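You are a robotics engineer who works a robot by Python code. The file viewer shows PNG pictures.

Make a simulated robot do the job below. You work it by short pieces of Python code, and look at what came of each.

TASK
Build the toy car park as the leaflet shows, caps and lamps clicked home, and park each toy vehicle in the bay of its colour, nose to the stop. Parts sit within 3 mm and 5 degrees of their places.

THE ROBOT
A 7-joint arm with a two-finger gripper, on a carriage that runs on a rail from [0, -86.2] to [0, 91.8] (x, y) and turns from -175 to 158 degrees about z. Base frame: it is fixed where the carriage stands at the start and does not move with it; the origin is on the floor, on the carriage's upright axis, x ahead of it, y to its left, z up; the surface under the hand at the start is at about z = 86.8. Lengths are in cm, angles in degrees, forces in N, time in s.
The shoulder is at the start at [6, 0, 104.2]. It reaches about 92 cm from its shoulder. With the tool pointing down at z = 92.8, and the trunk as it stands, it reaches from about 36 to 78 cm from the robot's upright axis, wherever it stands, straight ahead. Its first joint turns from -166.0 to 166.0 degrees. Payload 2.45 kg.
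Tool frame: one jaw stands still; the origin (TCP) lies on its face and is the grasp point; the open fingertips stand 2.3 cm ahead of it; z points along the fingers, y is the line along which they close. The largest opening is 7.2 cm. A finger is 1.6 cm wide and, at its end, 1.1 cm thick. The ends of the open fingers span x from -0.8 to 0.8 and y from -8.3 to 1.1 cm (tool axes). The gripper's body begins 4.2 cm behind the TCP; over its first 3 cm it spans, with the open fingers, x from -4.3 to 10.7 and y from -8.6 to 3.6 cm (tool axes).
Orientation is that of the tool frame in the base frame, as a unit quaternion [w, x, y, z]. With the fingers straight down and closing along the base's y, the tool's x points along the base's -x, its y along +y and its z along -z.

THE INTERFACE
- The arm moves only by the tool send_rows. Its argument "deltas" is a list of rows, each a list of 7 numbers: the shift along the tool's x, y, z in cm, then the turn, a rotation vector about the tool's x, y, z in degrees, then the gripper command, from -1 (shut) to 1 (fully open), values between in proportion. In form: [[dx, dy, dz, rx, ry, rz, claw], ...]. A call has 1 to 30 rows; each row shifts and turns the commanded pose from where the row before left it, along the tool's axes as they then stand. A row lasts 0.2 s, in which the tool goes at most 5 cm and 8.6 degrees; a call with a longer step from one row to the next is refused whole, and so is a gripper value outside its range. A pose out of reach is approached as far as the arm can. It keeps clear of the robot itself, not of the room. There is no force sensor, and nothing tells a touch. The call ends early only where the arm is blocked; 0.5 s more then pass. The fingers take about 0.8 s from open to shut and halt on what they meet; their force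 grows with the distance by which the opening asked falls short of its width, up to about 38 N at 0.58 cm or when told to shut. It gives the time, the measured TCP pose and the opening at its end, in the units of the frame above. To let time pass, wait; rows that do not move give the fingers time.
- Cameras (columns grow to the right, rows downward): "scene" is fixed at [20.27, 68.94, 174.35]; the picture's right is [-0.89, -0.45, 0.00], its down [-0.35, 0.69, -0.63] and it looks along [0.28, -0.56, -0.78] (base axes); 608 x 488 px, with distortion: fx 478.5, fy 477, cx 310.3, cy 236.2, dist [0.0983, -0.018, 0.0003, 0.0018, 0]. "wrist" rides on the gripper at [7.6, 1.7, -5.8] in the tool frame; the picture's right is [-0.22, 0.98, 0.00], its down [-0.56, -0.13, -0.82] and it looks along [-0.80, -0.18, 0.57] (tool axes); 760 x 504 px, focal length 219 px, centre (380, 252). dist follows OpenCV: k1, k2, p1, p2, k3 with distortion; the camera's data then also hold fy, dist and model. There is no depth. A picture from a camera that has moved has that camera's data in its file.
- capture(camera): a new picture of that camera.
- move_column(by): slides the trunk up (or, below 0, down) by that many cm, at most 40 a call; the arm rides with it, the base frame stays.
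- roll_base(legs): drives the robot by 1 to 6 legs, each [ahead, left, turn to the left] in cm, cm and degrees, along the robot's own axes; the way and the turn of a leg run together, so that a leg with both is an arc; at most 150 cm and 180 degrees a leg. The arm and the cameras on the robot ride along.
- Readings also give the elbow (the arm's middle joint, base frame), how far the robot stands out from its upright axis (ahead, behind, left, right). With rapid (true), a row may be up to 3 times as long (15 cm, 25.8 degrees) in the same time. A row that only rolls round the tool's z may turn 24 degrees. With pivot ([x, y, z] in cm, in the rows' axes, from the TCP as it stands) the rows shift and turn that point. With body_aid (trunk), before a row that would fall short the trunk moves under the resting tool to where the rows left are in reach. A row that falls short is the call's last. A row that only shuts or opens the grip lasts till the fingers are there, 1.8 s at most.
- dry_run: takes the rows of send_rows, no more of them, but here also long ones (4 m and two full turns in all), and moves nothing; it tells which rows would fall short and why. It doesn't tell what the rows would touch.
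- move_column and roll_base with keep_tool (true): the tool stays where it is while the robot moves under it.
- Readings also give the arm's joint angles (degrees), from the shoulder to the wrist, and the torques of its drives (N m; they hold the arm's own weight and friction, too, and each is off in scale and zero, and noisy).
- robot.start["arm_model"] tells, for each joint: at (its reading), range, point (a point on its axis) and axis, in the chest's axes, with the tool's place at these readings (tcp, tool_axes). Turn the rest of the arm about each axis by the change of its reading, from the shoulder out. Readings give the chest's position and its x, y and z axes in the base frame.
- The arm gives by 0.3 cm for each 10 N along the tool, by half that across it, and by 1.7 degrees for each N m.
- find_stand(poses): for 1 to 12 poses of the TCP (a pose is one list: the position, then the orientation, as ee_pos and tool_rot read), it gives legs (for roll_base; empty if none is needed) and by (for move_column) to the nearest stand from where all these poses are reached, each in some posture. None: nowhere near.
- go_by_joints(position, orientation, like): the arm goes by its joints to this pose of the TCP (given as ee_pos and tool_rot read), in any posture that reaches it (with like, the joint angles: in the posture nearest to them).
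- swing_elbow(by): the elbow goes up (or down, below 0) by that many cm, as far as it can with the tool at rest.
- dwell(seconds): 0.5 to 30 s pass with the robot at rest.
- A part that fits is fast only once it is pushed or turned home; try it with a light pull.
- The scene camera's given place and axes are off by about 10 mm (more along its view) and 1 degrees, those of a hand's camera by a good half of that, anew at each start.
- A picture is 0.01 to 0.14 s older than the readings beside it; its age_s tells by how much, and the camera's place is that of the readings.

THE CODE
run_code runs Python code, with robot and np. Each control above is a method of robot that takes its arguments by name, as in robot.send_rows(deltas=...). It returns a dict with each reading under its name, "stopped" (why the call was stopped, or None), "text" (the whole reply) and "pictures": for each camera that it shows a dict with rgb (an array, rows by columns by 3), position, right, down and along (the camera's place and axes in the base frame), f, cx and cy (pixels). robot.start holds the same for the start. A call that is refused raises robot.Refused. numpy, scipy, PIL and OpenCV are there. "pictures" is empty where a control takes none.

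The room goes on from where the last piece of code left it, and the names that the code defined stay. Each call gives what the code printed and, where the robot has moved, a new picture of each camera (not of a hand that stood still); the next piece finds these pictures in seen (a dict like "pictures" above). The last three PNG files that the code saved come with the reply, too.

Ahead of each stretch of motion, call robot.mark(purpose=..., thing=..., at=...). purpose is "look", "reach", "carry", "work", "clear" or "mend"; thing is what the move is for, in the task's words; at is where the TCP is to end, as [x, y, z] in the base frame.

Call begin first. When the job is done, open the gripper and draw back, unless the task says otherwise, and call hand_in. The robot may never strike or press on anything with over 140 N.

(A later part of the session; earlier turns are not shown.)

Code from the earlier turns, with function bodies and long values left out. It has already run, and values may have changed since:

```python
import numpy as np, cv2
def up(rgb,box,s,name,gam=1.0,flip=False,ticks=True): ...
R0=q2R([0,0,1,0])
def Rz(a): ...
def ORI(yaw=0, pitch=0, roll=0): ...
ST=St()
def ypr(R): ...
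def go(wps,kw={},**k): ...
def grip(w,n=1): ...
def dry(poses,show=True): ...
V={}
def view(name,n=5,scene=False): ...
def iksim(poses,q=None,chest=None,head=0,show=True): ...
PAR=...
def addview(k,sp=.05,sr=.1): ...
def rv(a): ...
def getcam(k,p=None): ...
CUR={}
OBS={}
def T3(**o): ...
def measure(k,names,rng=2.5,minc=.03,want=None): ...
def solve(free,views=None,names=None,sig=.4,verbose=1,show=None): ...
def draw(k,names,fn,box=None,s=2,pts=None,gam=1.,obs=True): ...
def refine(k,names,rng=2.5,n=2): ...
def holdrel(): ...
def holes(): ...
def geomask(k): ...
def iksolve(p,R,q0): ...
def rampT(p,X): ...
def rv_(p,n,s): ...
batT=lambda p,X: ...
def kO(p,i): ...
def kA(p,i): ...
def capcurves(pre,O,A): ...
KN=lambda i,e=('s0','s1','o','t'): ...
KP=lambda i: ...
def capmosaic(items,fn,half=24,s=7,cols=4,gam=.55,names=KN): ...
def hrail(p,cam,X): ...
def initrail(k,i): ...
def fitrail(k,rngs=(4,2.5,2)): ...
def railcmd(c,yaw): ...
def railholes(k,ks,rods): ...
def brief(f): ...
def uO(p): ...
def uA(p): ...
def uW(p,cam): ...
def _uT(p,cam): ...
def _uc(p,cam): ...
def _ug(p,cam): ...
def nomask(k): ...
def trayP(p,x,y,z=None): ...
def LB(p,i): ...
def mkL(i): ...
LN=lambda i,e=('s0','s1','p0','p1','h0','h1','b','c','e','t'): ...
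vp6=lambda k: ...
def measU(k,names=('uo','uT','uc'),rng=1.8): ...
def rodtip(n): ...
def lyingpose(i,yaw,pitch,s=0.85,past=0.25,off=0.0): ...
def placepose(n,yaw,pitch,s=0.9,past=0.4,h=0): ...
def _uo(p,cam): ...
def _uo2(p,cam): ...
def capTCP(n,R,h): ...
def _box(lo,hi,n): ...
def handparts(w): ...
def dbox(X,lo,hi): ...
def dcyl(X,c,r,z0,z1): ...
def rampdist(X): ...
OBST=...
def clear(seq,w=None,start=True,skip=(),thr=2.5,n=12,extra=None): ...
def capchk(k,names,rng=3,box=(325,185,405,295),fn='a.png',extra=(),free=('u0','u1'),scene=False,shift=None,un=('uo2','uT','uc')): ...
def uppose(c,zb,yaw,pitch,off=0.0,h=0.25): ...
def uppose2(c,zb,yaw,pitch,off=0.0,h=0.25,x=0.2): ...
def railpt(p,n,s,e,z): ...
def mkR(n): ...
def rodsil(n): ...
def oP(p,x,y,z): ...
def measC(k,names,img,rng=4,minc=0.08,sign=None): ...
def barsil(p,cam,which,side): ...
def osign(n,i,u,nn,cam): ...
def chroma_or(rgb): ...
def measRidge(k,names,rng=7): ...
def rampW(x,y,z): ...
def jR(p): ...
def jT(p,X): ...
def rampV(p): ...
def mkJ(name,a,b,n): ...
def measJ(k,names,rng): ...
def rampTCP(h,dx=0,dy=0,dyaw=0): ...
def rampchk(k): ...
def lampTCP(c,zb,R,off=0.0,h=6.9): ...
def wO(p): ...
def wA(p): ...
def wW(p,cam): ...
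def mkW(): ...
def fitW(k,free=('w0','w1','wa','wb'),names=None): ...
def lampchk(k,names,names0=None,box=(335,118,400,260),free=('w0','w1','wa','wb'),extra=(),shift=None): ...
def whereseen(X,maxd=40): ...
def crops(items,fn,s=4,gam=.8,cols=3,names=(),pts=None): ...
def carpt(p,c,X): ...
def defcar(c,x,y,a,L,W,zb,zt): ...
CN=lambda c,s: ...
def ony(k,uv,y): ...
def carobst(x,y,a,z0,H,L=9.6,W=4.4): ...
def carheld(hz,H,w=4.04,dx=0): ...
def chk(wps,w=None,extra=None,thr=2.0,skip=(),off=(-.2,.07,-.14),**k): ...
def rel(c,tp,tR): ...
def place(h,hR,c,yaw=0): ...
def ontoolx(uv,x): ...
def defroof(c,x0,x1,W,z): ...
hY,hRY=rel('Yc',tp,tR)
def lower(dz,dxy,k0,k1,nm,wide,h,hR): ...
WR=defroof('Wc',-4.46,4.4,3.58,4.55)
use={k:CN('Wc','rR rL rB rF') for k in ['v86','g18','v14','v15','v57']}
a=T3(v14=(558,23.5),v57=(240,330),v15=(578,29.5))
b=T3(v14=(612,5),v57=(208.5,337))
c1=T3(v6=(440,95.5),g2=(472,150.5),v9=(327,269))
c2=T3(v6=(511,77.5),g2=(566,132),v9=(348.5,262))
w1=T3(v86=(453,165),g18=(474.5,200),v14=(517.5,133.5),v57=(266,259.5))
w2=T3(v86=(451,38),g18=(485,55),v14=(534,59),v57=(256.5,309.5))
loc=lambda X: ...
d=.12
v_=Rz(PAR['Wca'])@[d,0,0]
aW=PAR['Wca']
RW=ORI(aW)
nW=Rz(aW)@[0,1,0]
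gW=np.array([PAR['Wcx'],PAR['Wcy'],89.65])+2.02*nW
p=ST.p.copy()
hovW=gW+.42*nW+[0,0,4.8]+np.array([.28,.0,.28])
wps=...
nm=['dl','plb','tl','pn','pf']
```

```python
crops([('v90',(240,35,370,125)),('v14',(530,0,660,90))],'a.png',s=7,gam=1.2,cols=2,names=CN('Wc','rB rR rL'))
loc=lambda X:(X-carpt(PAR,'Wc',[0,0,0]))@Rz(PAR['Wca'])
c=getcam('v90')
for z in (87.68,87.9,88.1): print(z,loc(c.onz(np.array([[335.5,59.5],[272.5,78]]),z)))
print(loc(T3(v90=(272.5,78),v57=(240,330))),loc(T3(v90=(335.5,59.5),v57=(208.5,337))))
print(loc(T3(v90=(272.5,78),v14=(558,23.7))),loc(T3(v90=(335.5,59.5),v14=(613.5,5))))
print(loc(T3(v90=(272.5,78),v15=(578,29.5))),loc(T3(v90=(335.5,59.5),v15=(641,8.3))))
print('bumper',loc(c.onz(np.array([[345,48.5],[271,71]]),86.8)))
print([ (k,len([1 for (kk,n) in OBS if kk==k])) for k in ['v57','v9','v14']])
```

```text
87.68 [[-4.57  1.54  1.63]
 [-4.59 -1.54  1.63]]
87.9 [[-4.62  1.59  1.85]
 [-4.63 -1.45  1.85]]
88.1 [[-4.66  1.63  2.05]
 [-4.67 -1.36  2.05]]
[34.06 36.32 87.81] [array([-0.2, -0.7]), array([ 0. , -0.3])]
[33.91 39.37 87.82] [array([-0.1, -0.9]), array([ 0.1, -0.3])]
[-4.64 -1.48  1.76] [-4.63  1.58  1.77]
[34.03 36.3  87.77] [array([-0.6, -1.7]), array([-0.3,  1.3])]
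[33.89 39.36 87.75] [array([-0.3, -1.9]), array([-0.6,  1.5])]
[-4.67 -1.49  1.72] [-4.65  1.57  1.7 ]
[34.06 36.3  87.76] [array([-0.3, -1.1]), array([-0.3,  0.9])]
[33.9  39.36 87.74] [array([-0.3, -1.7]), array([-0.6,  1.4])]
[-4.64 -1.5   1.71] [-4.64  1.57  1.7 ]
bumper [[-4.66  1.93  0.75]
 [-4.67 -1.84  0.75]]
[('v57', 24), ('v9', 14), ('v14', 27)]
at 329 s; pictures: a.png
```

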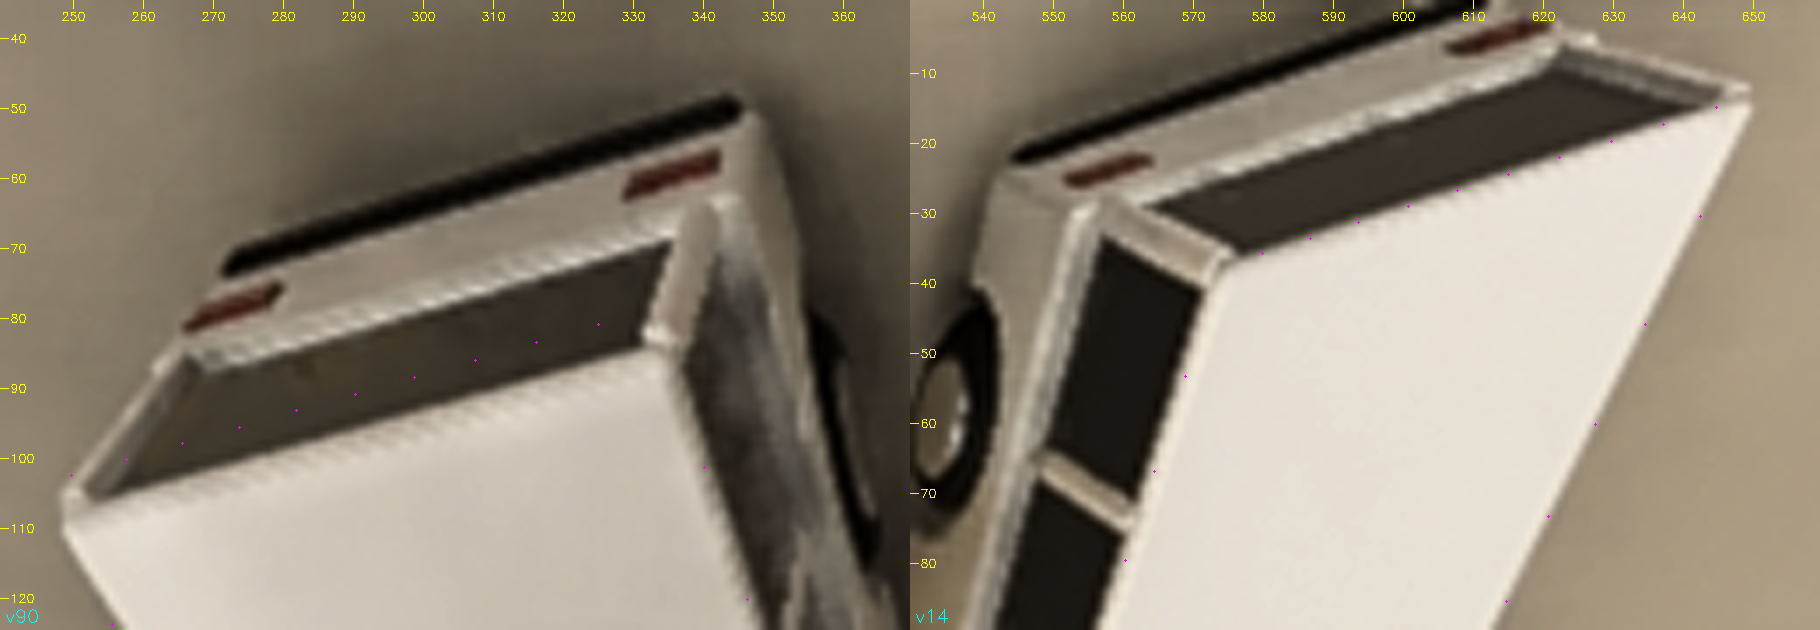

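```python
v_=Rz(PAR['Wca'])@[.06,.03,0];PAR['Wcx']+=v_[0];PAR['Wcy']+=v_[1];PAR['Wcr0']=-4.58;PAR['Wcr1']-=.06
for it in range(2):
    measure('v90',CN('Wc','rR rL rB rF'),2.5);solve(['Wcr0','Wcr1','WcrW'],views=['v90'],names=CN('Wc','rR rL rB rF'),verbose=2*it)
gW=np.array([PAR['Wcx'],PAR['Wcy'],89.65])+2.0*nW;b1=np.array([.17,.06,.23]);RWc=rv([-.12,-.1,-.1])@RW
r=go([(gW+b1+.42*nW+[0,0,3],RWc,None,1.8),(gW+b1+.36*nW+[0,0,.15],RWc,None,1.6),(gW+b1-.03*nW,RWc,None,.5)],blend=1)
r=grip(3.5)
view('g19',scene=True);addview('g19',.2,.2);geomask('g19')
nm=['dl','plb','tl','pn','pf']
refine('g19',nm,rng=4,n=2);tp,tR=refine('g19',nm,rng=2,n=2)
draw('g19',nm+CN('Wc','rR rL rB rF'),'a.png',box=(0,0,760,400),s=2,gam=.9);None
```

```text
Wcr0=-4.61(0.00) Wcr1=4.36(0.01) WcrW=3.68(0.01)
  v90 WcrR:0.3/12 WcrL:0.2/6 WcrB:0.0/10 WcrF:-0.0/7
t 330.5 ee [38.47 40.04 89.7 ] err [-0.28 -0.06 -0.18] rerr [0.23 0.22 0.12] w 4.86 stop None
   q [-81.2, 50.1, -47.6, 107.6, 36.9, 54.5, -11.8] tq [-0.19, -20.81, -6.2, -4.82, -0.17, 0.0, -0.03] chest [0.08, 2.61, 104.24]
t 331.6 ee [38.47 40.03 89.7 ] err [-0.28 -0.07 -0.18] rerr [0.23 0.22 0.12] w 4.0 stop None
   q [-81.2, 50.1, -47.6, 107.6, 36.9, 54.5, -11.8] tq [-0.25, -21.47, -6.02, -4.44, 0.0, -0.08, -0.03] chest [0.07, 2.61, 104.24]
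g19_0=0.09(0.09) g19_1=0.00(0.03) g19_2=0.06(0.01) g19_3=-0.04(0.05) g19_4=0.02(0.07) g19_5=0.03(0.08)
g19 TCP [38.52 40.03 89.64] -cmd [-0.23 -0.07 -0.24] rot [0.16 0.21 0.19]
g19_0=0.11(0.09) g19_1=-0.00(0.03) g19_2=0.06(0.01) g19_3=-0.03(0.05) g19_4=0.03(0.07) g19_5=0.04(0.08)
g19 TCP [38.54 40.03 89.64] -cmd [-0.21 -0.07 -0.24] rot [0.17 0.22 0.19]
at 332 s; pictures: scene, wrist, a.png
```

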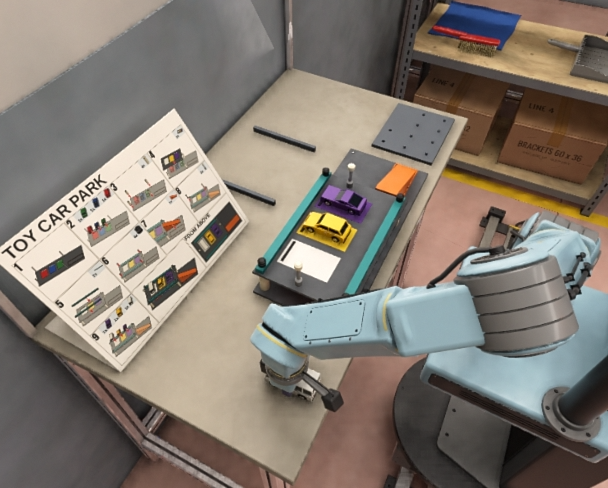

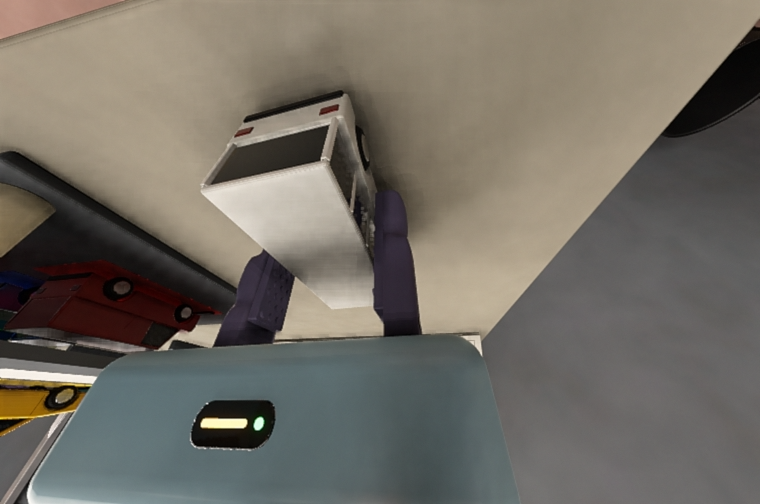

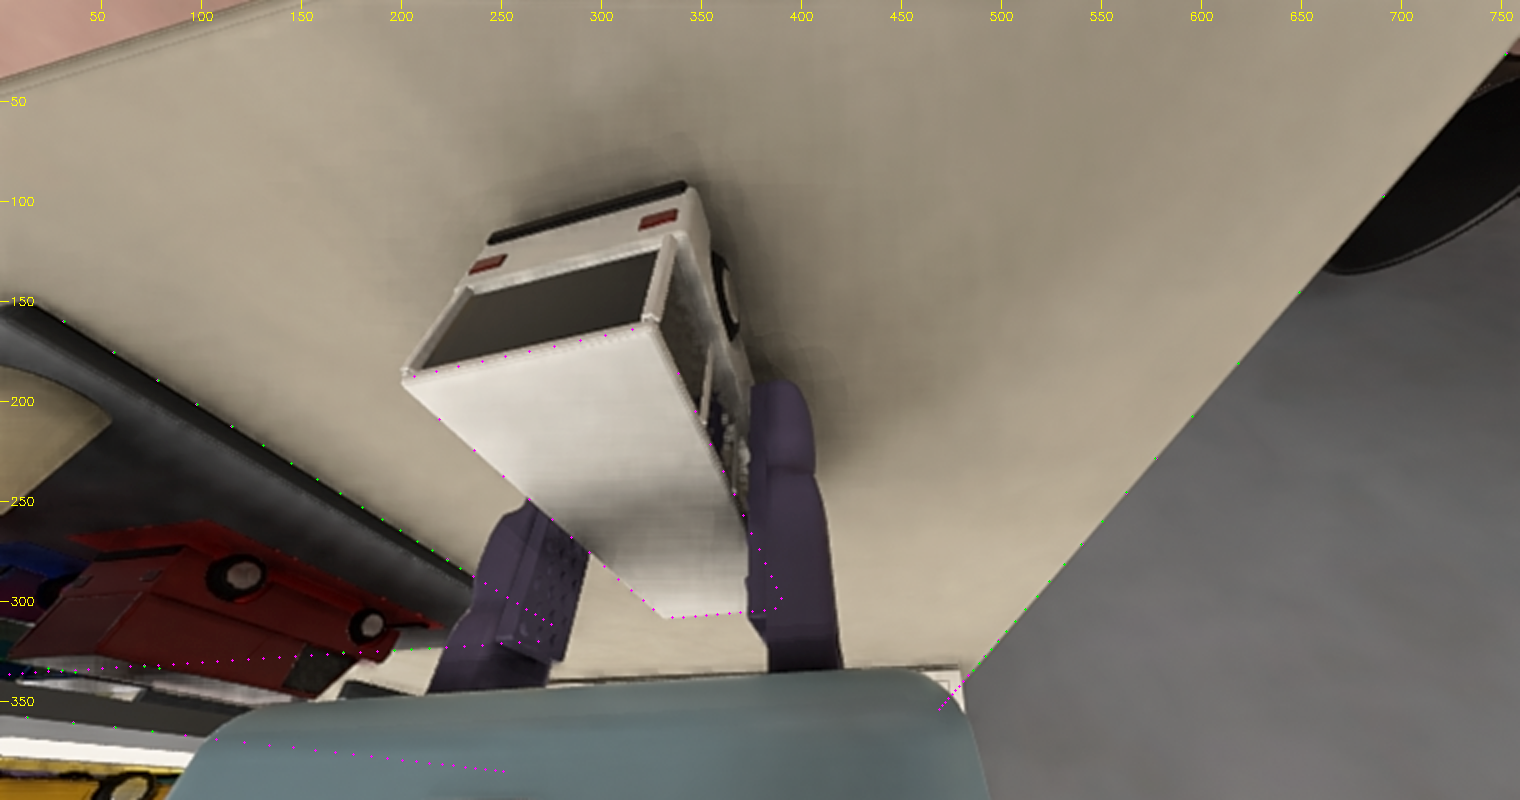

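```python
nm=CN('Wc','rR rL rB rF')
for it in range(2):
    measure('g19',nm,2);solve(['Wcx','Wcy','Wca'],views=['g19'],names=nm,verbose=2*it)
hW,hRW=rel('Wc',tp,tR);tW,tRW=place(hW,hRW,(46.2,16.77,93.61),0.05);print(hW,tW,ypr(tRW))
print('tail',loc(getcam('g19').onz(np.array([[329,109],[243.5,131.5]]),87.72)))
OBST.pop('bus')
b2=np.array([.14,0.02,.27])
wps=[(ST.p+[0,0,1.2],None,None,1.5),(ST.p+[0,-.8,5],None,None,3),((38.4,33,101.6),ORI(2)),((38.1,26.5,103.3),ORI(1)),((38.4,18.6,102.6),ORI(0)),((42.5,18.0,101.8),ORI(0),None,3),(tW+b2+[-.3,-.3,3.2],ORI(0),None,2.6),(tW+b2+[0,0,1.7],ORI(0),None,1.6)]
chk(wps,w=4.0,extra=carheld(3.6,4.6,4.0),off=(-.25,0,-.25),thr=2.3)
clear([(tW+[0,0,2],ORI(0)),(tW,ORI(0)),(tW+[0,.3,.25],ORI(0)),(tW+[0,.3,6],ORI(0))],w=4.9,start=False)
iksim([(w[0],w[1]) for w in wps[2:]]);None
```

```text
Wcx=38.69(0.02) Wcy=38.08(0.01) Wca=2.88(0.14)
  g19 WcrR:-0.1/7 WcrL:0.1/4 WcrF:0.0/7
[-0.05 -1.96  3.59] [46.15 18.72 97.21] [ 0.22 -0.12  0.06]
tail [[-4.66  1.48  1.67]
 [-4.65 -1.6   1.67]]
14 rows | held-table 0.38@0.0; held-L2 1.65@7.3; fing-table 1.68@0.0; held-deck 1.72@13.0; held-railF 1.79@13.0; fing-L2 2.02@13.0
body-L2 1.19@1.0; fing-deck 1.30@1.0; fing-L2 1.74@2.0; fing-yel 2.18@0.0
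[ 38.4  33.  101.6] [ 2. -0.  0.] q [-86.  35. -59. 113.  20.  63. -11.] elb [ 11.  27. 137.] err 0.0 
[ 38.1  26.5 103.3] [ 1. -0.  0.] q [-86.  28. -64. 120.  17.  60. -14.] elb [ 11.  23. 139.] err 0.0 
[ 38.4  18.6 102.6] [ 0. -0.  0.] q [-80.  24. -66. 128.  16.  54. -21.] elb [ 13.  19. 141.] err 0.0 
[ 42.5  18.  101.8] [ 0. -0.  0.] q [-70.  28. -61. 122.  19.  56. -26.] elb [ 16.  21. 139.] err 0.0 
[ 45.99  18.44 100.68] [ 0. -0.  0.] q [-64.  33. -57. 117.  21.  59. -29.] elb [ 19.  23. 137.] err 0.0 
[46.29 18.74 99.18] [ 0. -0.  0.] q [-63.  35. -56. 117.  23.  57. -30.] elb [ 20.  23. 136.] err 0.0
at 332 s; pictures: none, as the robot has not moved
```

```python
hW[1]=-1.99;tW,tRW=place(hW,hRW,(46.2,16.77,93.61),0.05)
wps[-2]=(tW+b2+[-.3,-.3,3.2],ORI(0),None,2.6);wps[-1]=(tW+b2+[0,0,1.7],ORI(0),None,1.6)
robot.mark(purpose='carry',thing='white bus',at=list(map(float,tW)))
r=go(wps)
view('v91',scene=True);addview('v91',.2,.2);geomask('v91')
cv2.fillPoly(V['v91']['mask'],[np.array([[238,112],[346,84],[380,140],[380,312],[328,314],[194,192]])],1)
nm=['Pn','Yn','Wn','Wl','dl','tl','F_tn','F_tf']
refine('v91',['Pn','Yn','Wn','Wl','dl','tl'],rng=4,n=2)
tp,tR=refine('v91',nm,rng=2,n=2)
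print('car centre now',tp+tR@hW, ypr((tR@hRW)@R0))
PAR.update(Ycx=46.27,Ycy=8.24,Yca=.12,Ycz=93.61)
draw('v91',nm+CN('Yc','rR rL rB rF'),'a.png',box=(0,0,760,400),s=2,gam=.8)
crops([('g19',(190,75,395,320)),('v91',(190,75,395,320))],'b.png',s=3.5,cols=2)
```

```text
t 334.7 ee [46.12 18.65 98.92] err [-0.17 -0.13 -0.26] rerr [0.23 0.11 0.  ] w 4.0 stop None
   q [-62.5, 34.6, -55.0, 117.2, 23.7, 56.5, -30.1] tq [-0.63, -17.0, -5.22, -5.12, -0.03, -0.18, -0.04] chest [0.08, 2.61, 104.21]
v91_0=0.02(0.02) v91_1=-0.03(0.02) v91_2=0.02(0.02) v91_3=-0.01(0.08) v91_4=0.02(0.12) v91_5=0.07(0.02)
v91 TCP [46.12 18.71 98.9 ] -cmd [-0.16 -0.06 -0.28] rot [ 0.17  0.14 -0.08]
v91_0=0.02(0.01) v91_1=-0.03(0.01) v91_2=0.03(0.02) v91_3=-0.01(0.03) v91_4=0.03(0.08) v91_5=0.07(0.02)
v91 TCP [46.12 18.71 98.9 ] -cmd [-0.16 -0.06 -0.27] rot [ 0.17  0.14 -0.09]
car centre now [46.17 16.73 95.3 ] [-0.26 -0.03  0.11]
at 335 s; pictures: scene, wrist, a.png, b.png
```

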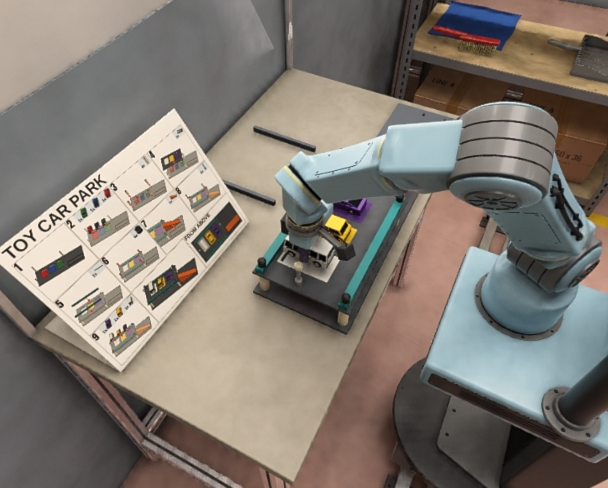

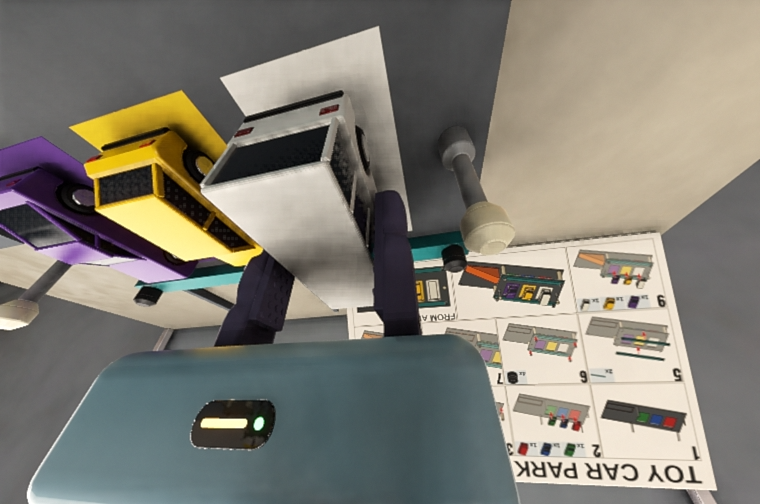

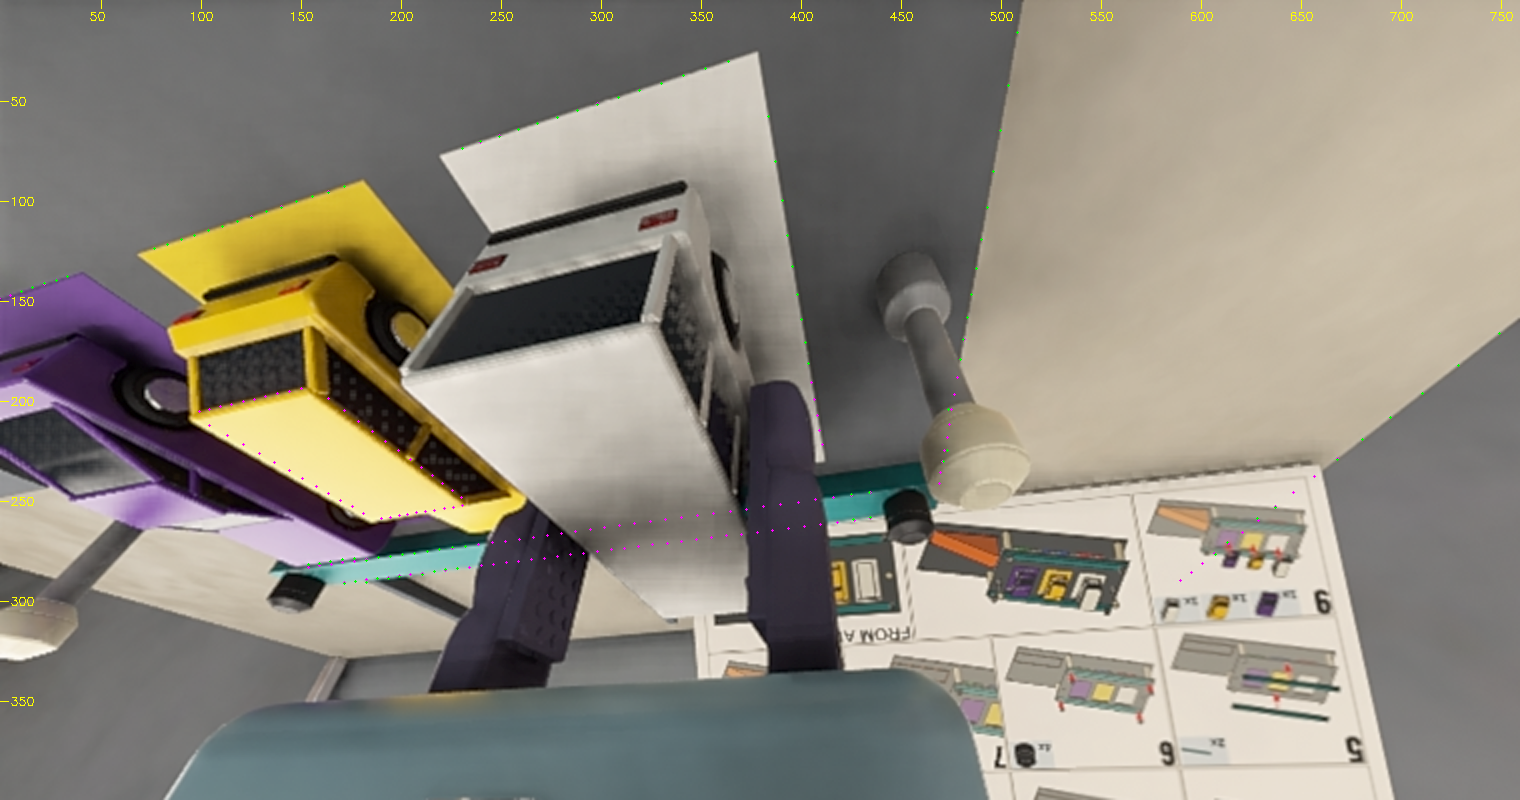

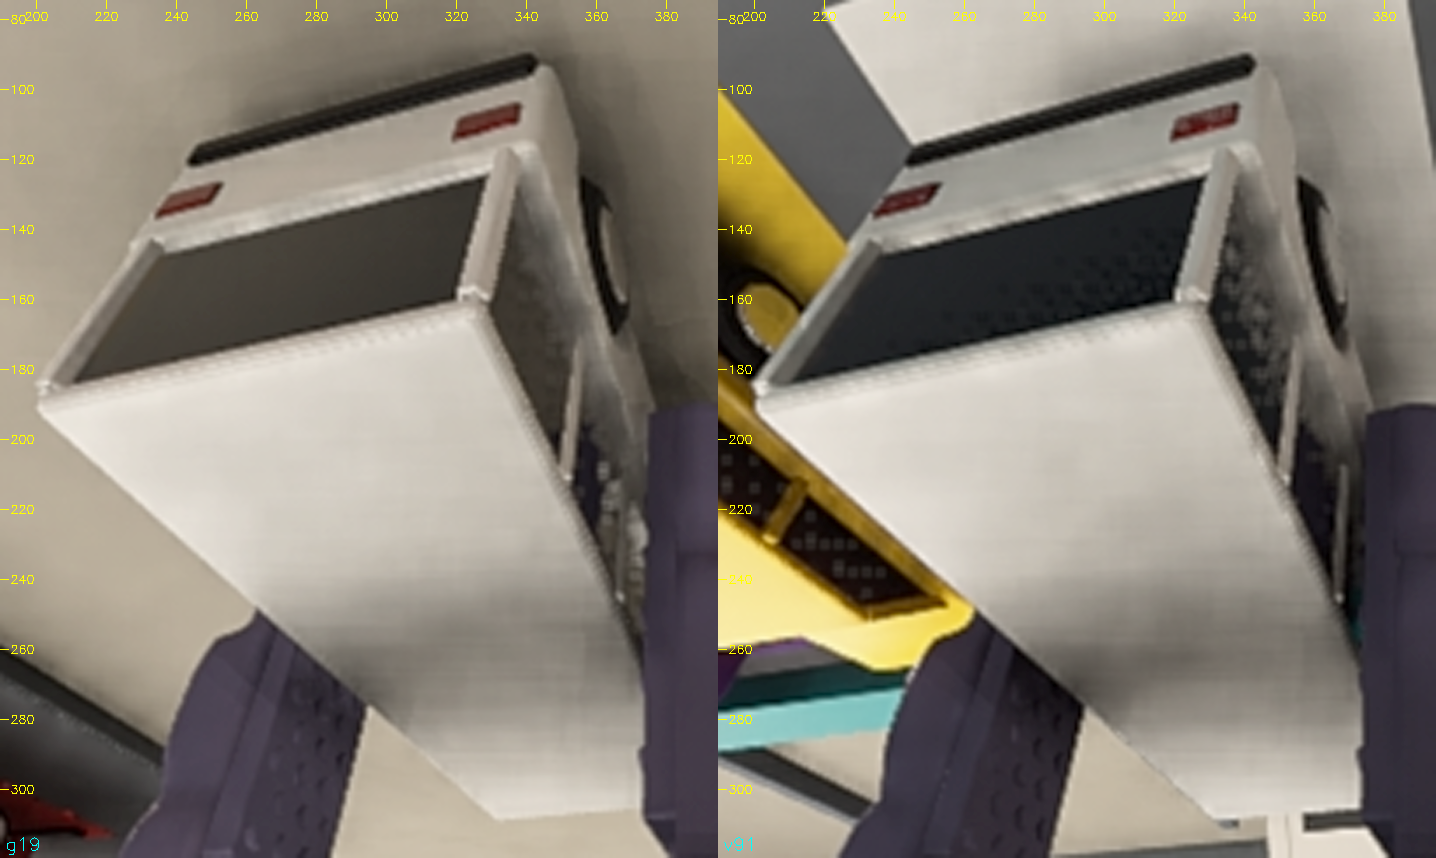

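```python
tp,tR=lower(1.76,(-.02,.04),'v91','v92',nm,['Pn','Yn','Wn','Wl','dl','tl'],hW,hRW)
draw('v92',nm,'a.png',box=(0,0,760,400),s=2,gam=.8);None
```

```text
t 335.5 ee [46.05 18.79 97.3 ] err [-0.22 -0.03 -0.12] rerr [0.11 0.11 0.  ] w 4.0 stop None
   q [-61.9, 36.5, -54.4, 118.1, 27.1, 54.8, -32.0] tq [-0.03, -15.89, -4.85, -5.02, 0.07, -0.06, -0.07] chest [-0.02, 2.55, 104.2]
[-0.07  0.14 -1.62]
v92_0=-0.03(0.02) v92_1=-0.12(0.02) v92_2=0.04(0.02) v92_3=0.00(0.08) v92_4=-0.11(0.13) v92_5=-0.01(0.03)
v92 TCP [46.08 18.76 97.25] -cmd [-0.19 -0.06 -0.16] rot [ 0.03 -0.02 -0.09]
v92_0=-0.01(0.01) v92_1=-0.14(0.01) v92_2=0.05(0.02) v92_3=0.09(0.02) v92_4=0.03(0.06) v92_5=-0.00(0.03)
v92 TCP [46.09 18.76 97.24] -cmd [-0.18 -0.06 -0.18] rot [ 0.12  0.11 -0.08]
car centre now [46.13 16.77 93.64] [-0.25  0.    0.06]
at 336 s; pictures: scene, wrist, a.png
```

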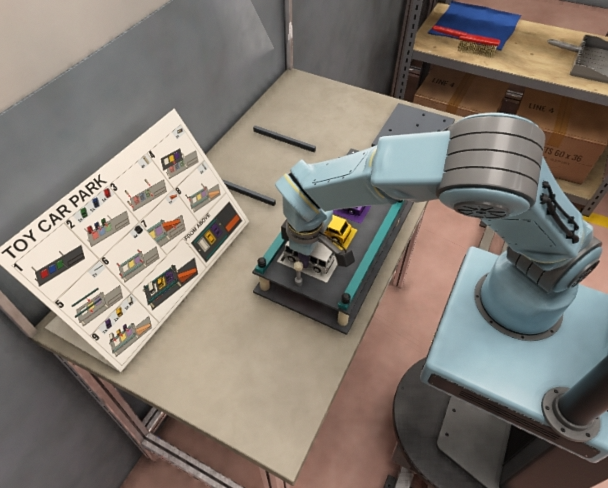

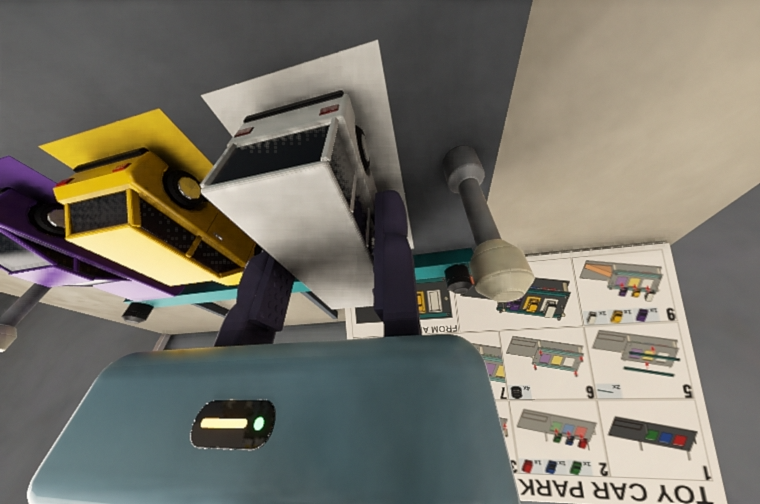

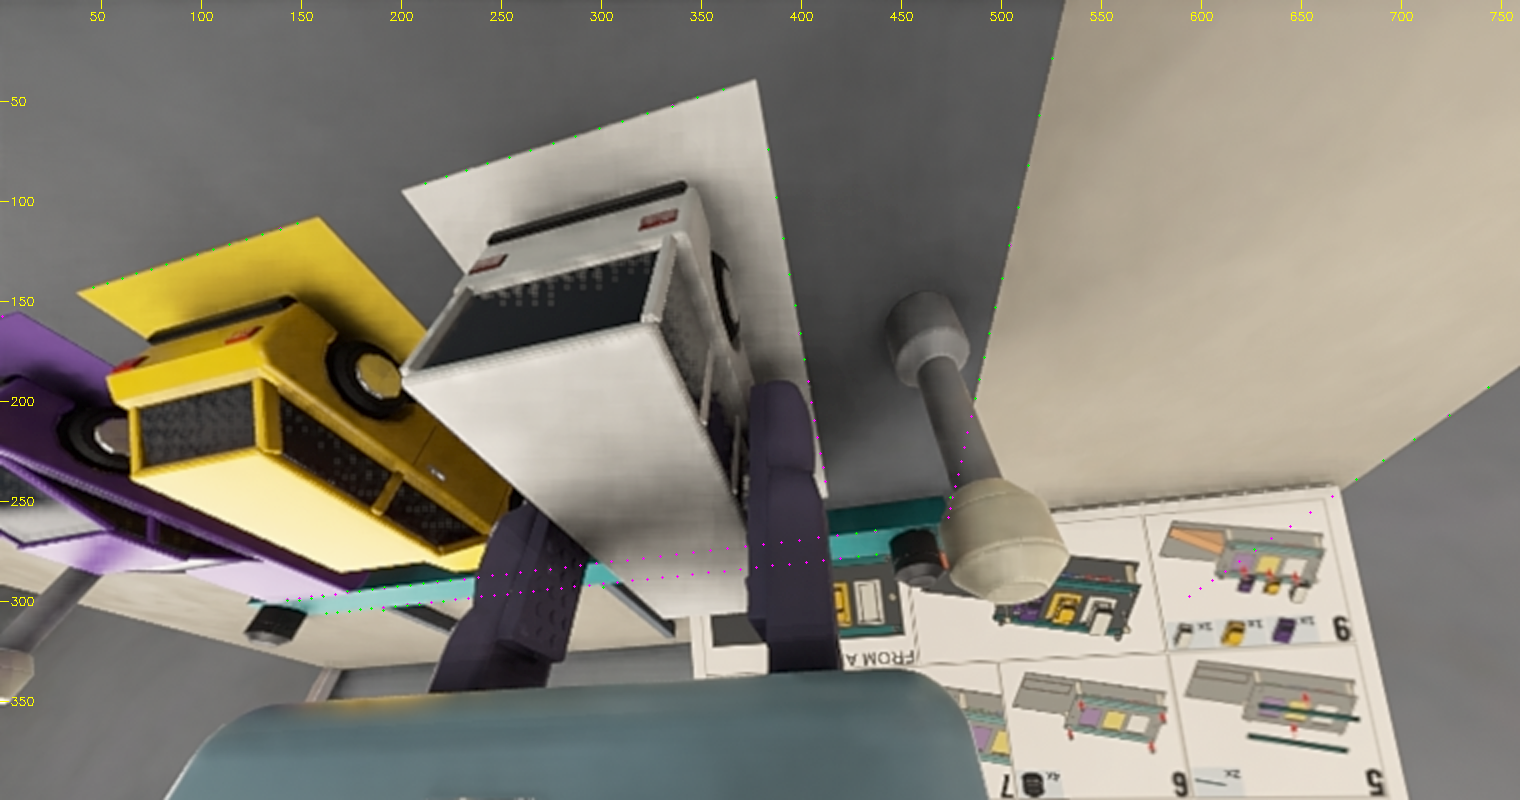

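```python
OBST['bus']=carobst(46.13,16.77,0,93.61,4.6)
fin=np.array([39.,9.,114.])
dry([(ST.p+[0,.3,5],ORI(0)),(fin,ORI(0))])
robot.mark(purpose='clear',thing='white bus',at=list(map(float,fin)))
r=grip(4.9)
p=ST.p.copy()
go([(p+[0,.28,.25],None,None,.7),(p+[0,.3,2.6],None,None,2.)],blend=1)
view('v93');addview('v93',.2,.2)
wps=[(p+[0,.3,5.6],ORI(0),4.9,2.5),((43.5,15.5,108),ORI(0),6.),(fin,ORI(0),7.2)]
chk(wps,w=4.9)
r=go(wps)
view('v94',scene=True);addview('v94',.2,.2);geomask('v94')
nm=['Pn','Yn','Wn','Wl','Pr','dl','dr','tl','F_tn','F_tf','N_tn','N_tf']
refine('v94',['Pn','Yn','Wn','dl','tl'],rng=3,n=2)
tp,tR=refine('v94',nm,rng=1.5,n=2)
PAR.update(Wcx=46.13,Wcy=16.77,Wca=-.25,Wcz=93.61)
draw('v94',nm+CN('Yc','rR rL rB rF')+CN('Wc','rR rL rB rF')+CN('Pc','tR tL tB tF'),'a.png',box=(100,0,600,260),s=3.2,gam=.8)
up(V['v94']['scene'],(200,110,460,360),5,'b.png');None
```

```text
every row is in reach
t 336.4 ee [46.03 18.78 97.12] err [-0.24 -0.04 -0.3 ] rerr [0.11 0.11 0.  ] w 4.88 stop None
   q [-61.9, 36.6, -54.3, 118.1, 27.3, 54.7, -32.1] tq [-0.23, -16.9, -5.22, -5.21, -0.1, -0.15, -0.05] chest [-0.01, 2.53, 104.2]
t 337.5 ee [46.   19.15 99.88] err [-0.27  0.03 -0.14] rerr [0.11 0.11 0.  ] w 4.88 stop None
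   q [-64.0, 34.3, -56.6, 116.3, 22.4, 58.4, -29.5] tq [0.44, -16.02, -4.96, -5.43, -0.01, -0.19, -0.06] chest [-0.01, 2.54, 104.2]
8 rows | fing-bus 0.22@0.0; fing-L2 1.58@0.0
t 339.7 ee [ 38.73   8.87 113.7 ] err [-0.27 -0.13 -0.3 ] rerr [0.   0.11 0.34] w 7.12 stop None
   q [-86.6, -1.9, -74.2, 120.6, -21.6, 70.5, -6.2] tq [-0.37, -1.63, -0.03, -7.13, -0.05, -0.01, -0.04] chest [0.01, 2.56, 104.19]
v94_0=-0.03(0.08) v94_1=-0.08(0.04) v94_2=-0.01(0.15) v94_3=0.00(0.12) v94_4=0.05(0.13) v94_5=-0.00(0.06)
v94 TCP [ 38.81   8.96 113.73] -cmd [-0.19 -0.04 -0.27] rot [-0.15  0.11  0.28]
v94_0=-0.07(0.04) v94_1=-0.04(0.03) v94_2=-0.15(0.03) v94_3=0.05(0.04) v94_4=-0.15(0.09) v94_5=-0.09(0.03)
v94 TCP [ 38.78   8.99 113.62] -cmd [-0.22 -0.01 -0.38] rot [-0.11 -0.09  0.19]
at 340 s; pictures: scene, wrist, a.png, b.png
```

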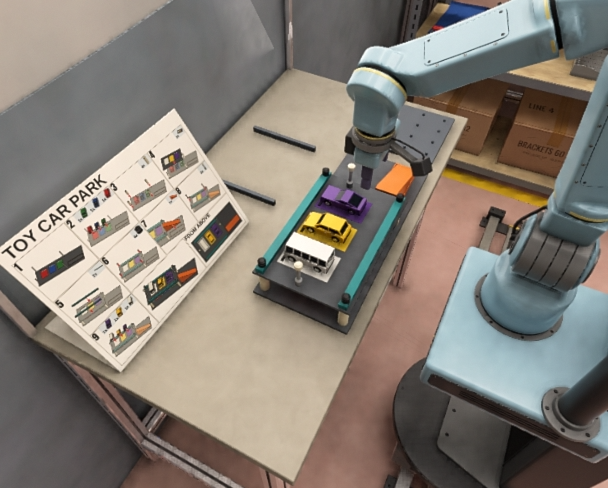

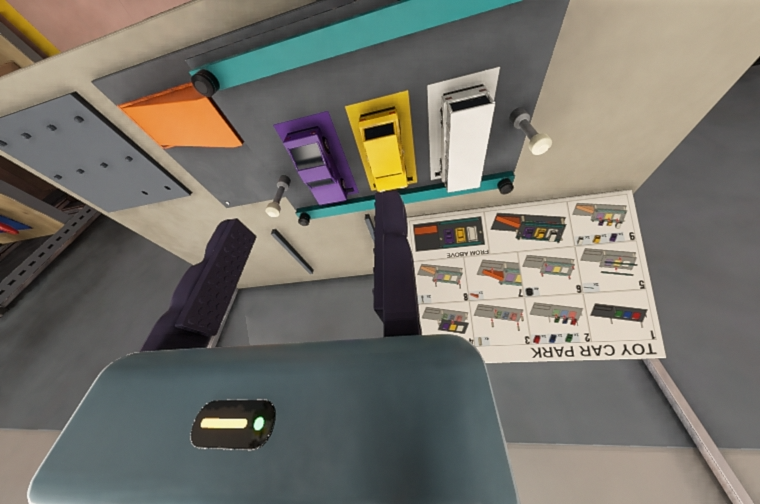

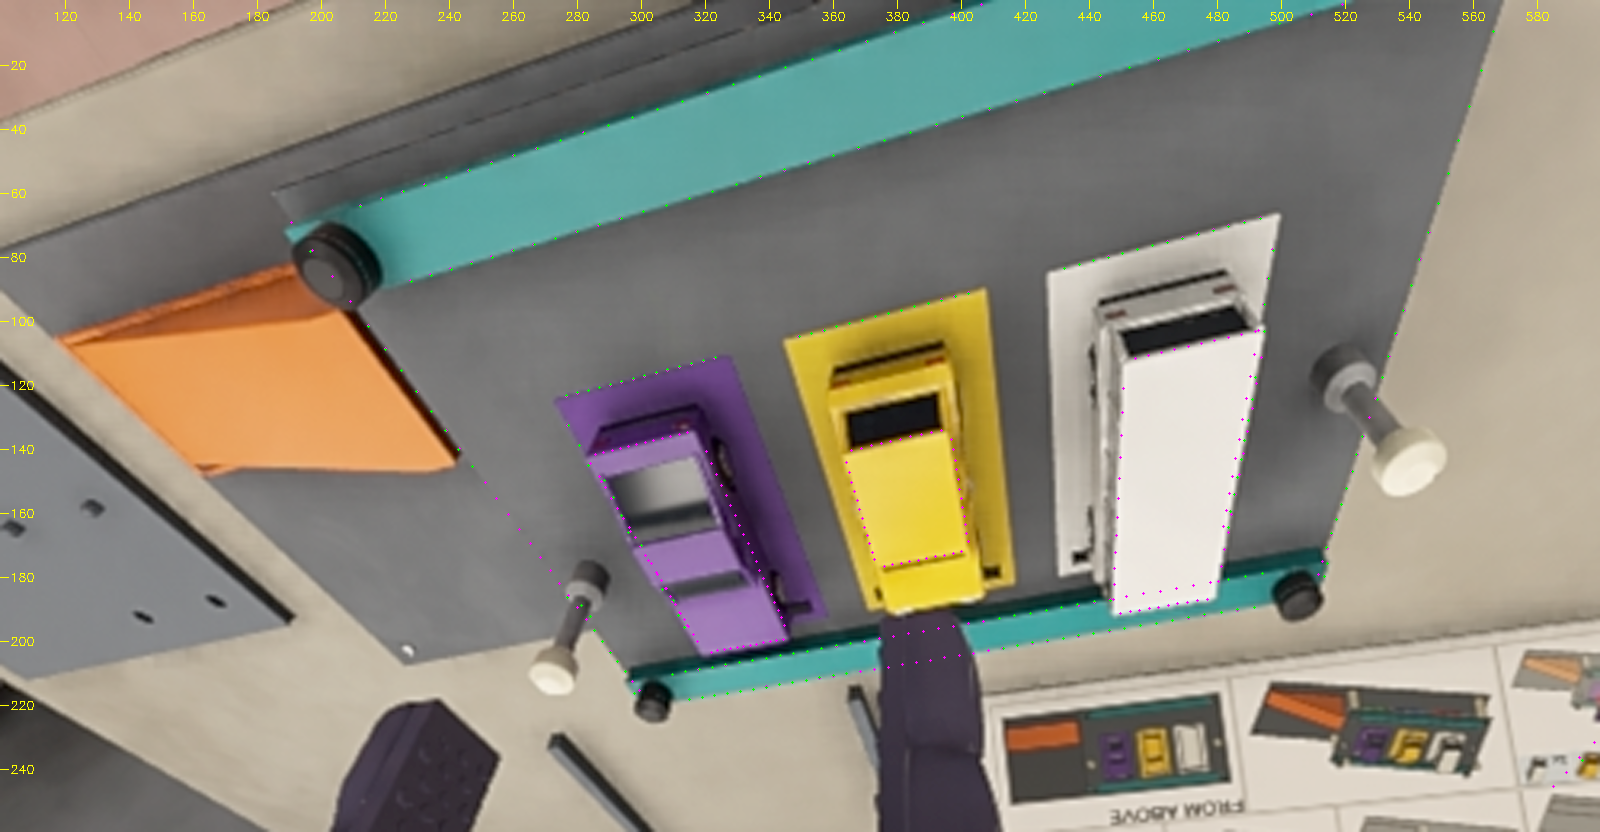

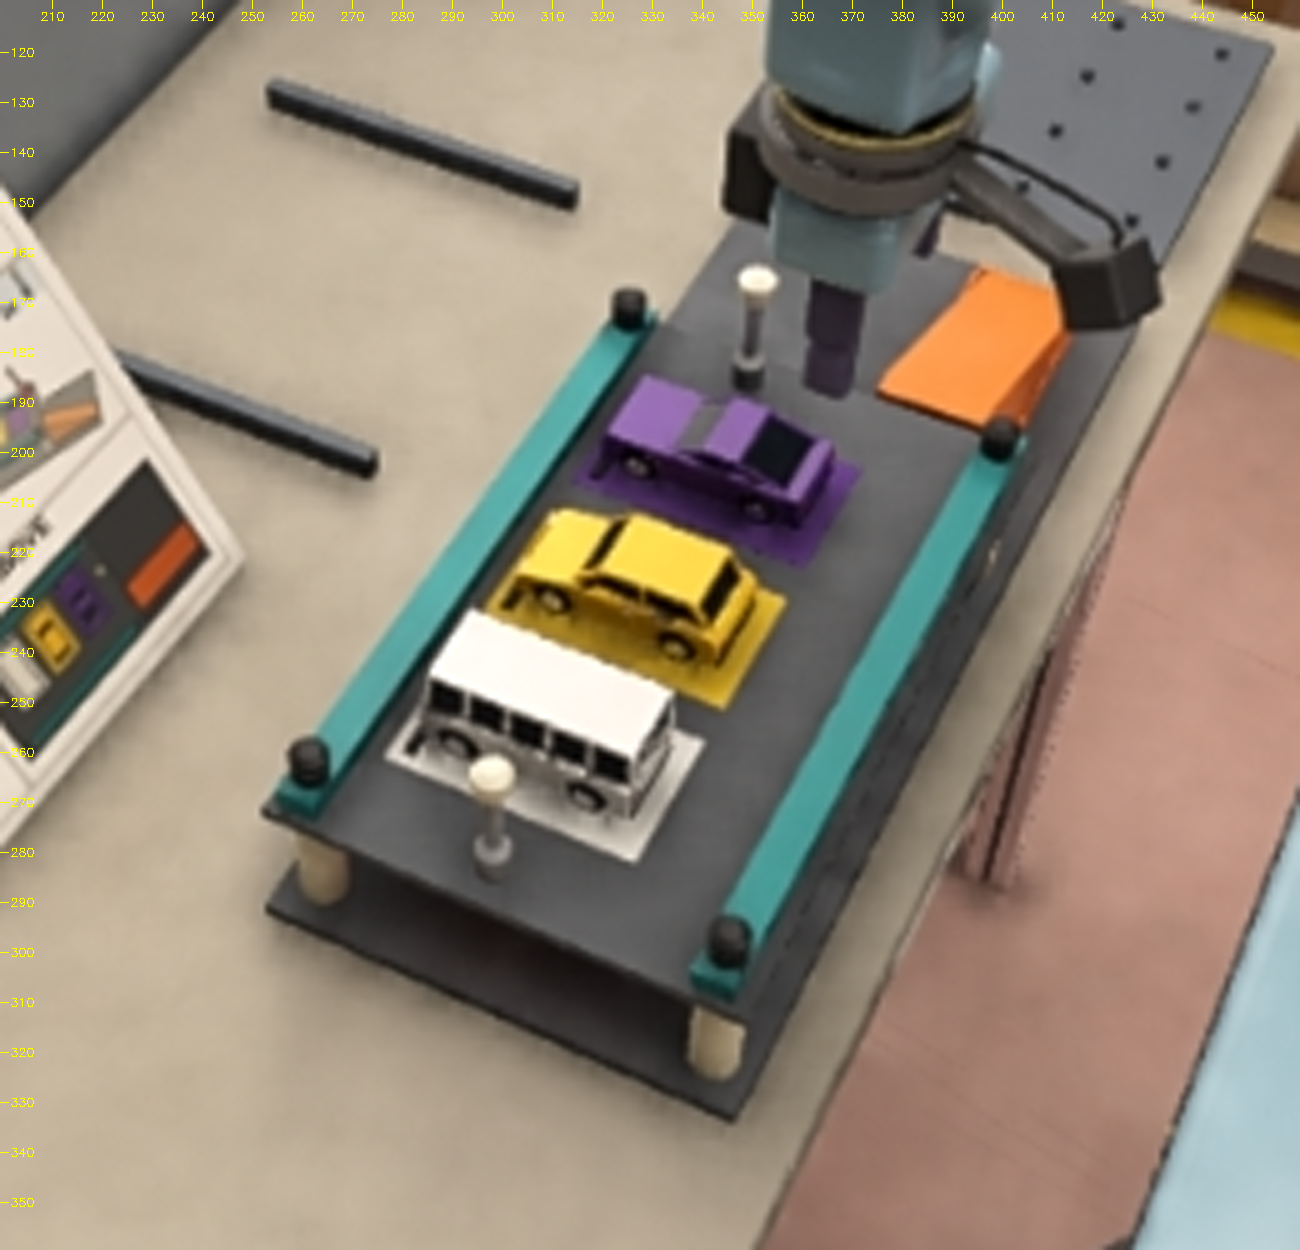

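```python
for c_,n in [('Pc',CN('Pc','tB tF tRf tRb vBR')),('Yc',CN('Yc','rR rL rB rF')),('Wc',CN('Wc','rR rL rB rF'))]:
    for it in range(2):
        measure('v94',n,1.8);solve([c_+'x',c_+'y',c_+'a'],views=['v94'],names=n,verbose=it)
pts=[]
for x,y in [(47.42,-6.26),(45.41,22.76)]:
    pts+= [[x+.9*np.cos(t),y+.9*np.sin(t),93.61] for t in np.linspace(0,6.28,16)]+[[x,y,100.35]]
for x,y in [(53.46,-6.21),(53.43,22.8),(35.46,-6.23),(35.43,22.78)]: pts+=[[x,y,96.5]]
draw('v94',[],'a.png',box=(100,50,580,240),s=3.4,gam=.8,pts=pts)
low=[n for n in CUR if len(n)==2 and n[0] in 'rbg' and n[1] in 'fnlr'];print(low)
crops([('g18',(0,200,330,350)),('v90',(0,180,330,330))],'b.png',s=4,gam=.5,cols=1,names=low)
```

```text
Pcx=46.28(0.01) Pcy=-0.38(0.01) Pca=-0.22(0.21)
Ycx=46.29(0.01) Ycy=8.19(0.01) Yca=0.38(0.41)
Wcx=46.11(0.01) Wcy=16.73(0.01) Wca=-0.12(0.22)
['gn', 'gf', 'gl', 'gr', 'bn', 'bf', 'bl', 'br', 'rn', 'rf', 'rl', 'rr']
at 340 s; pictures: a.png, b.png
```

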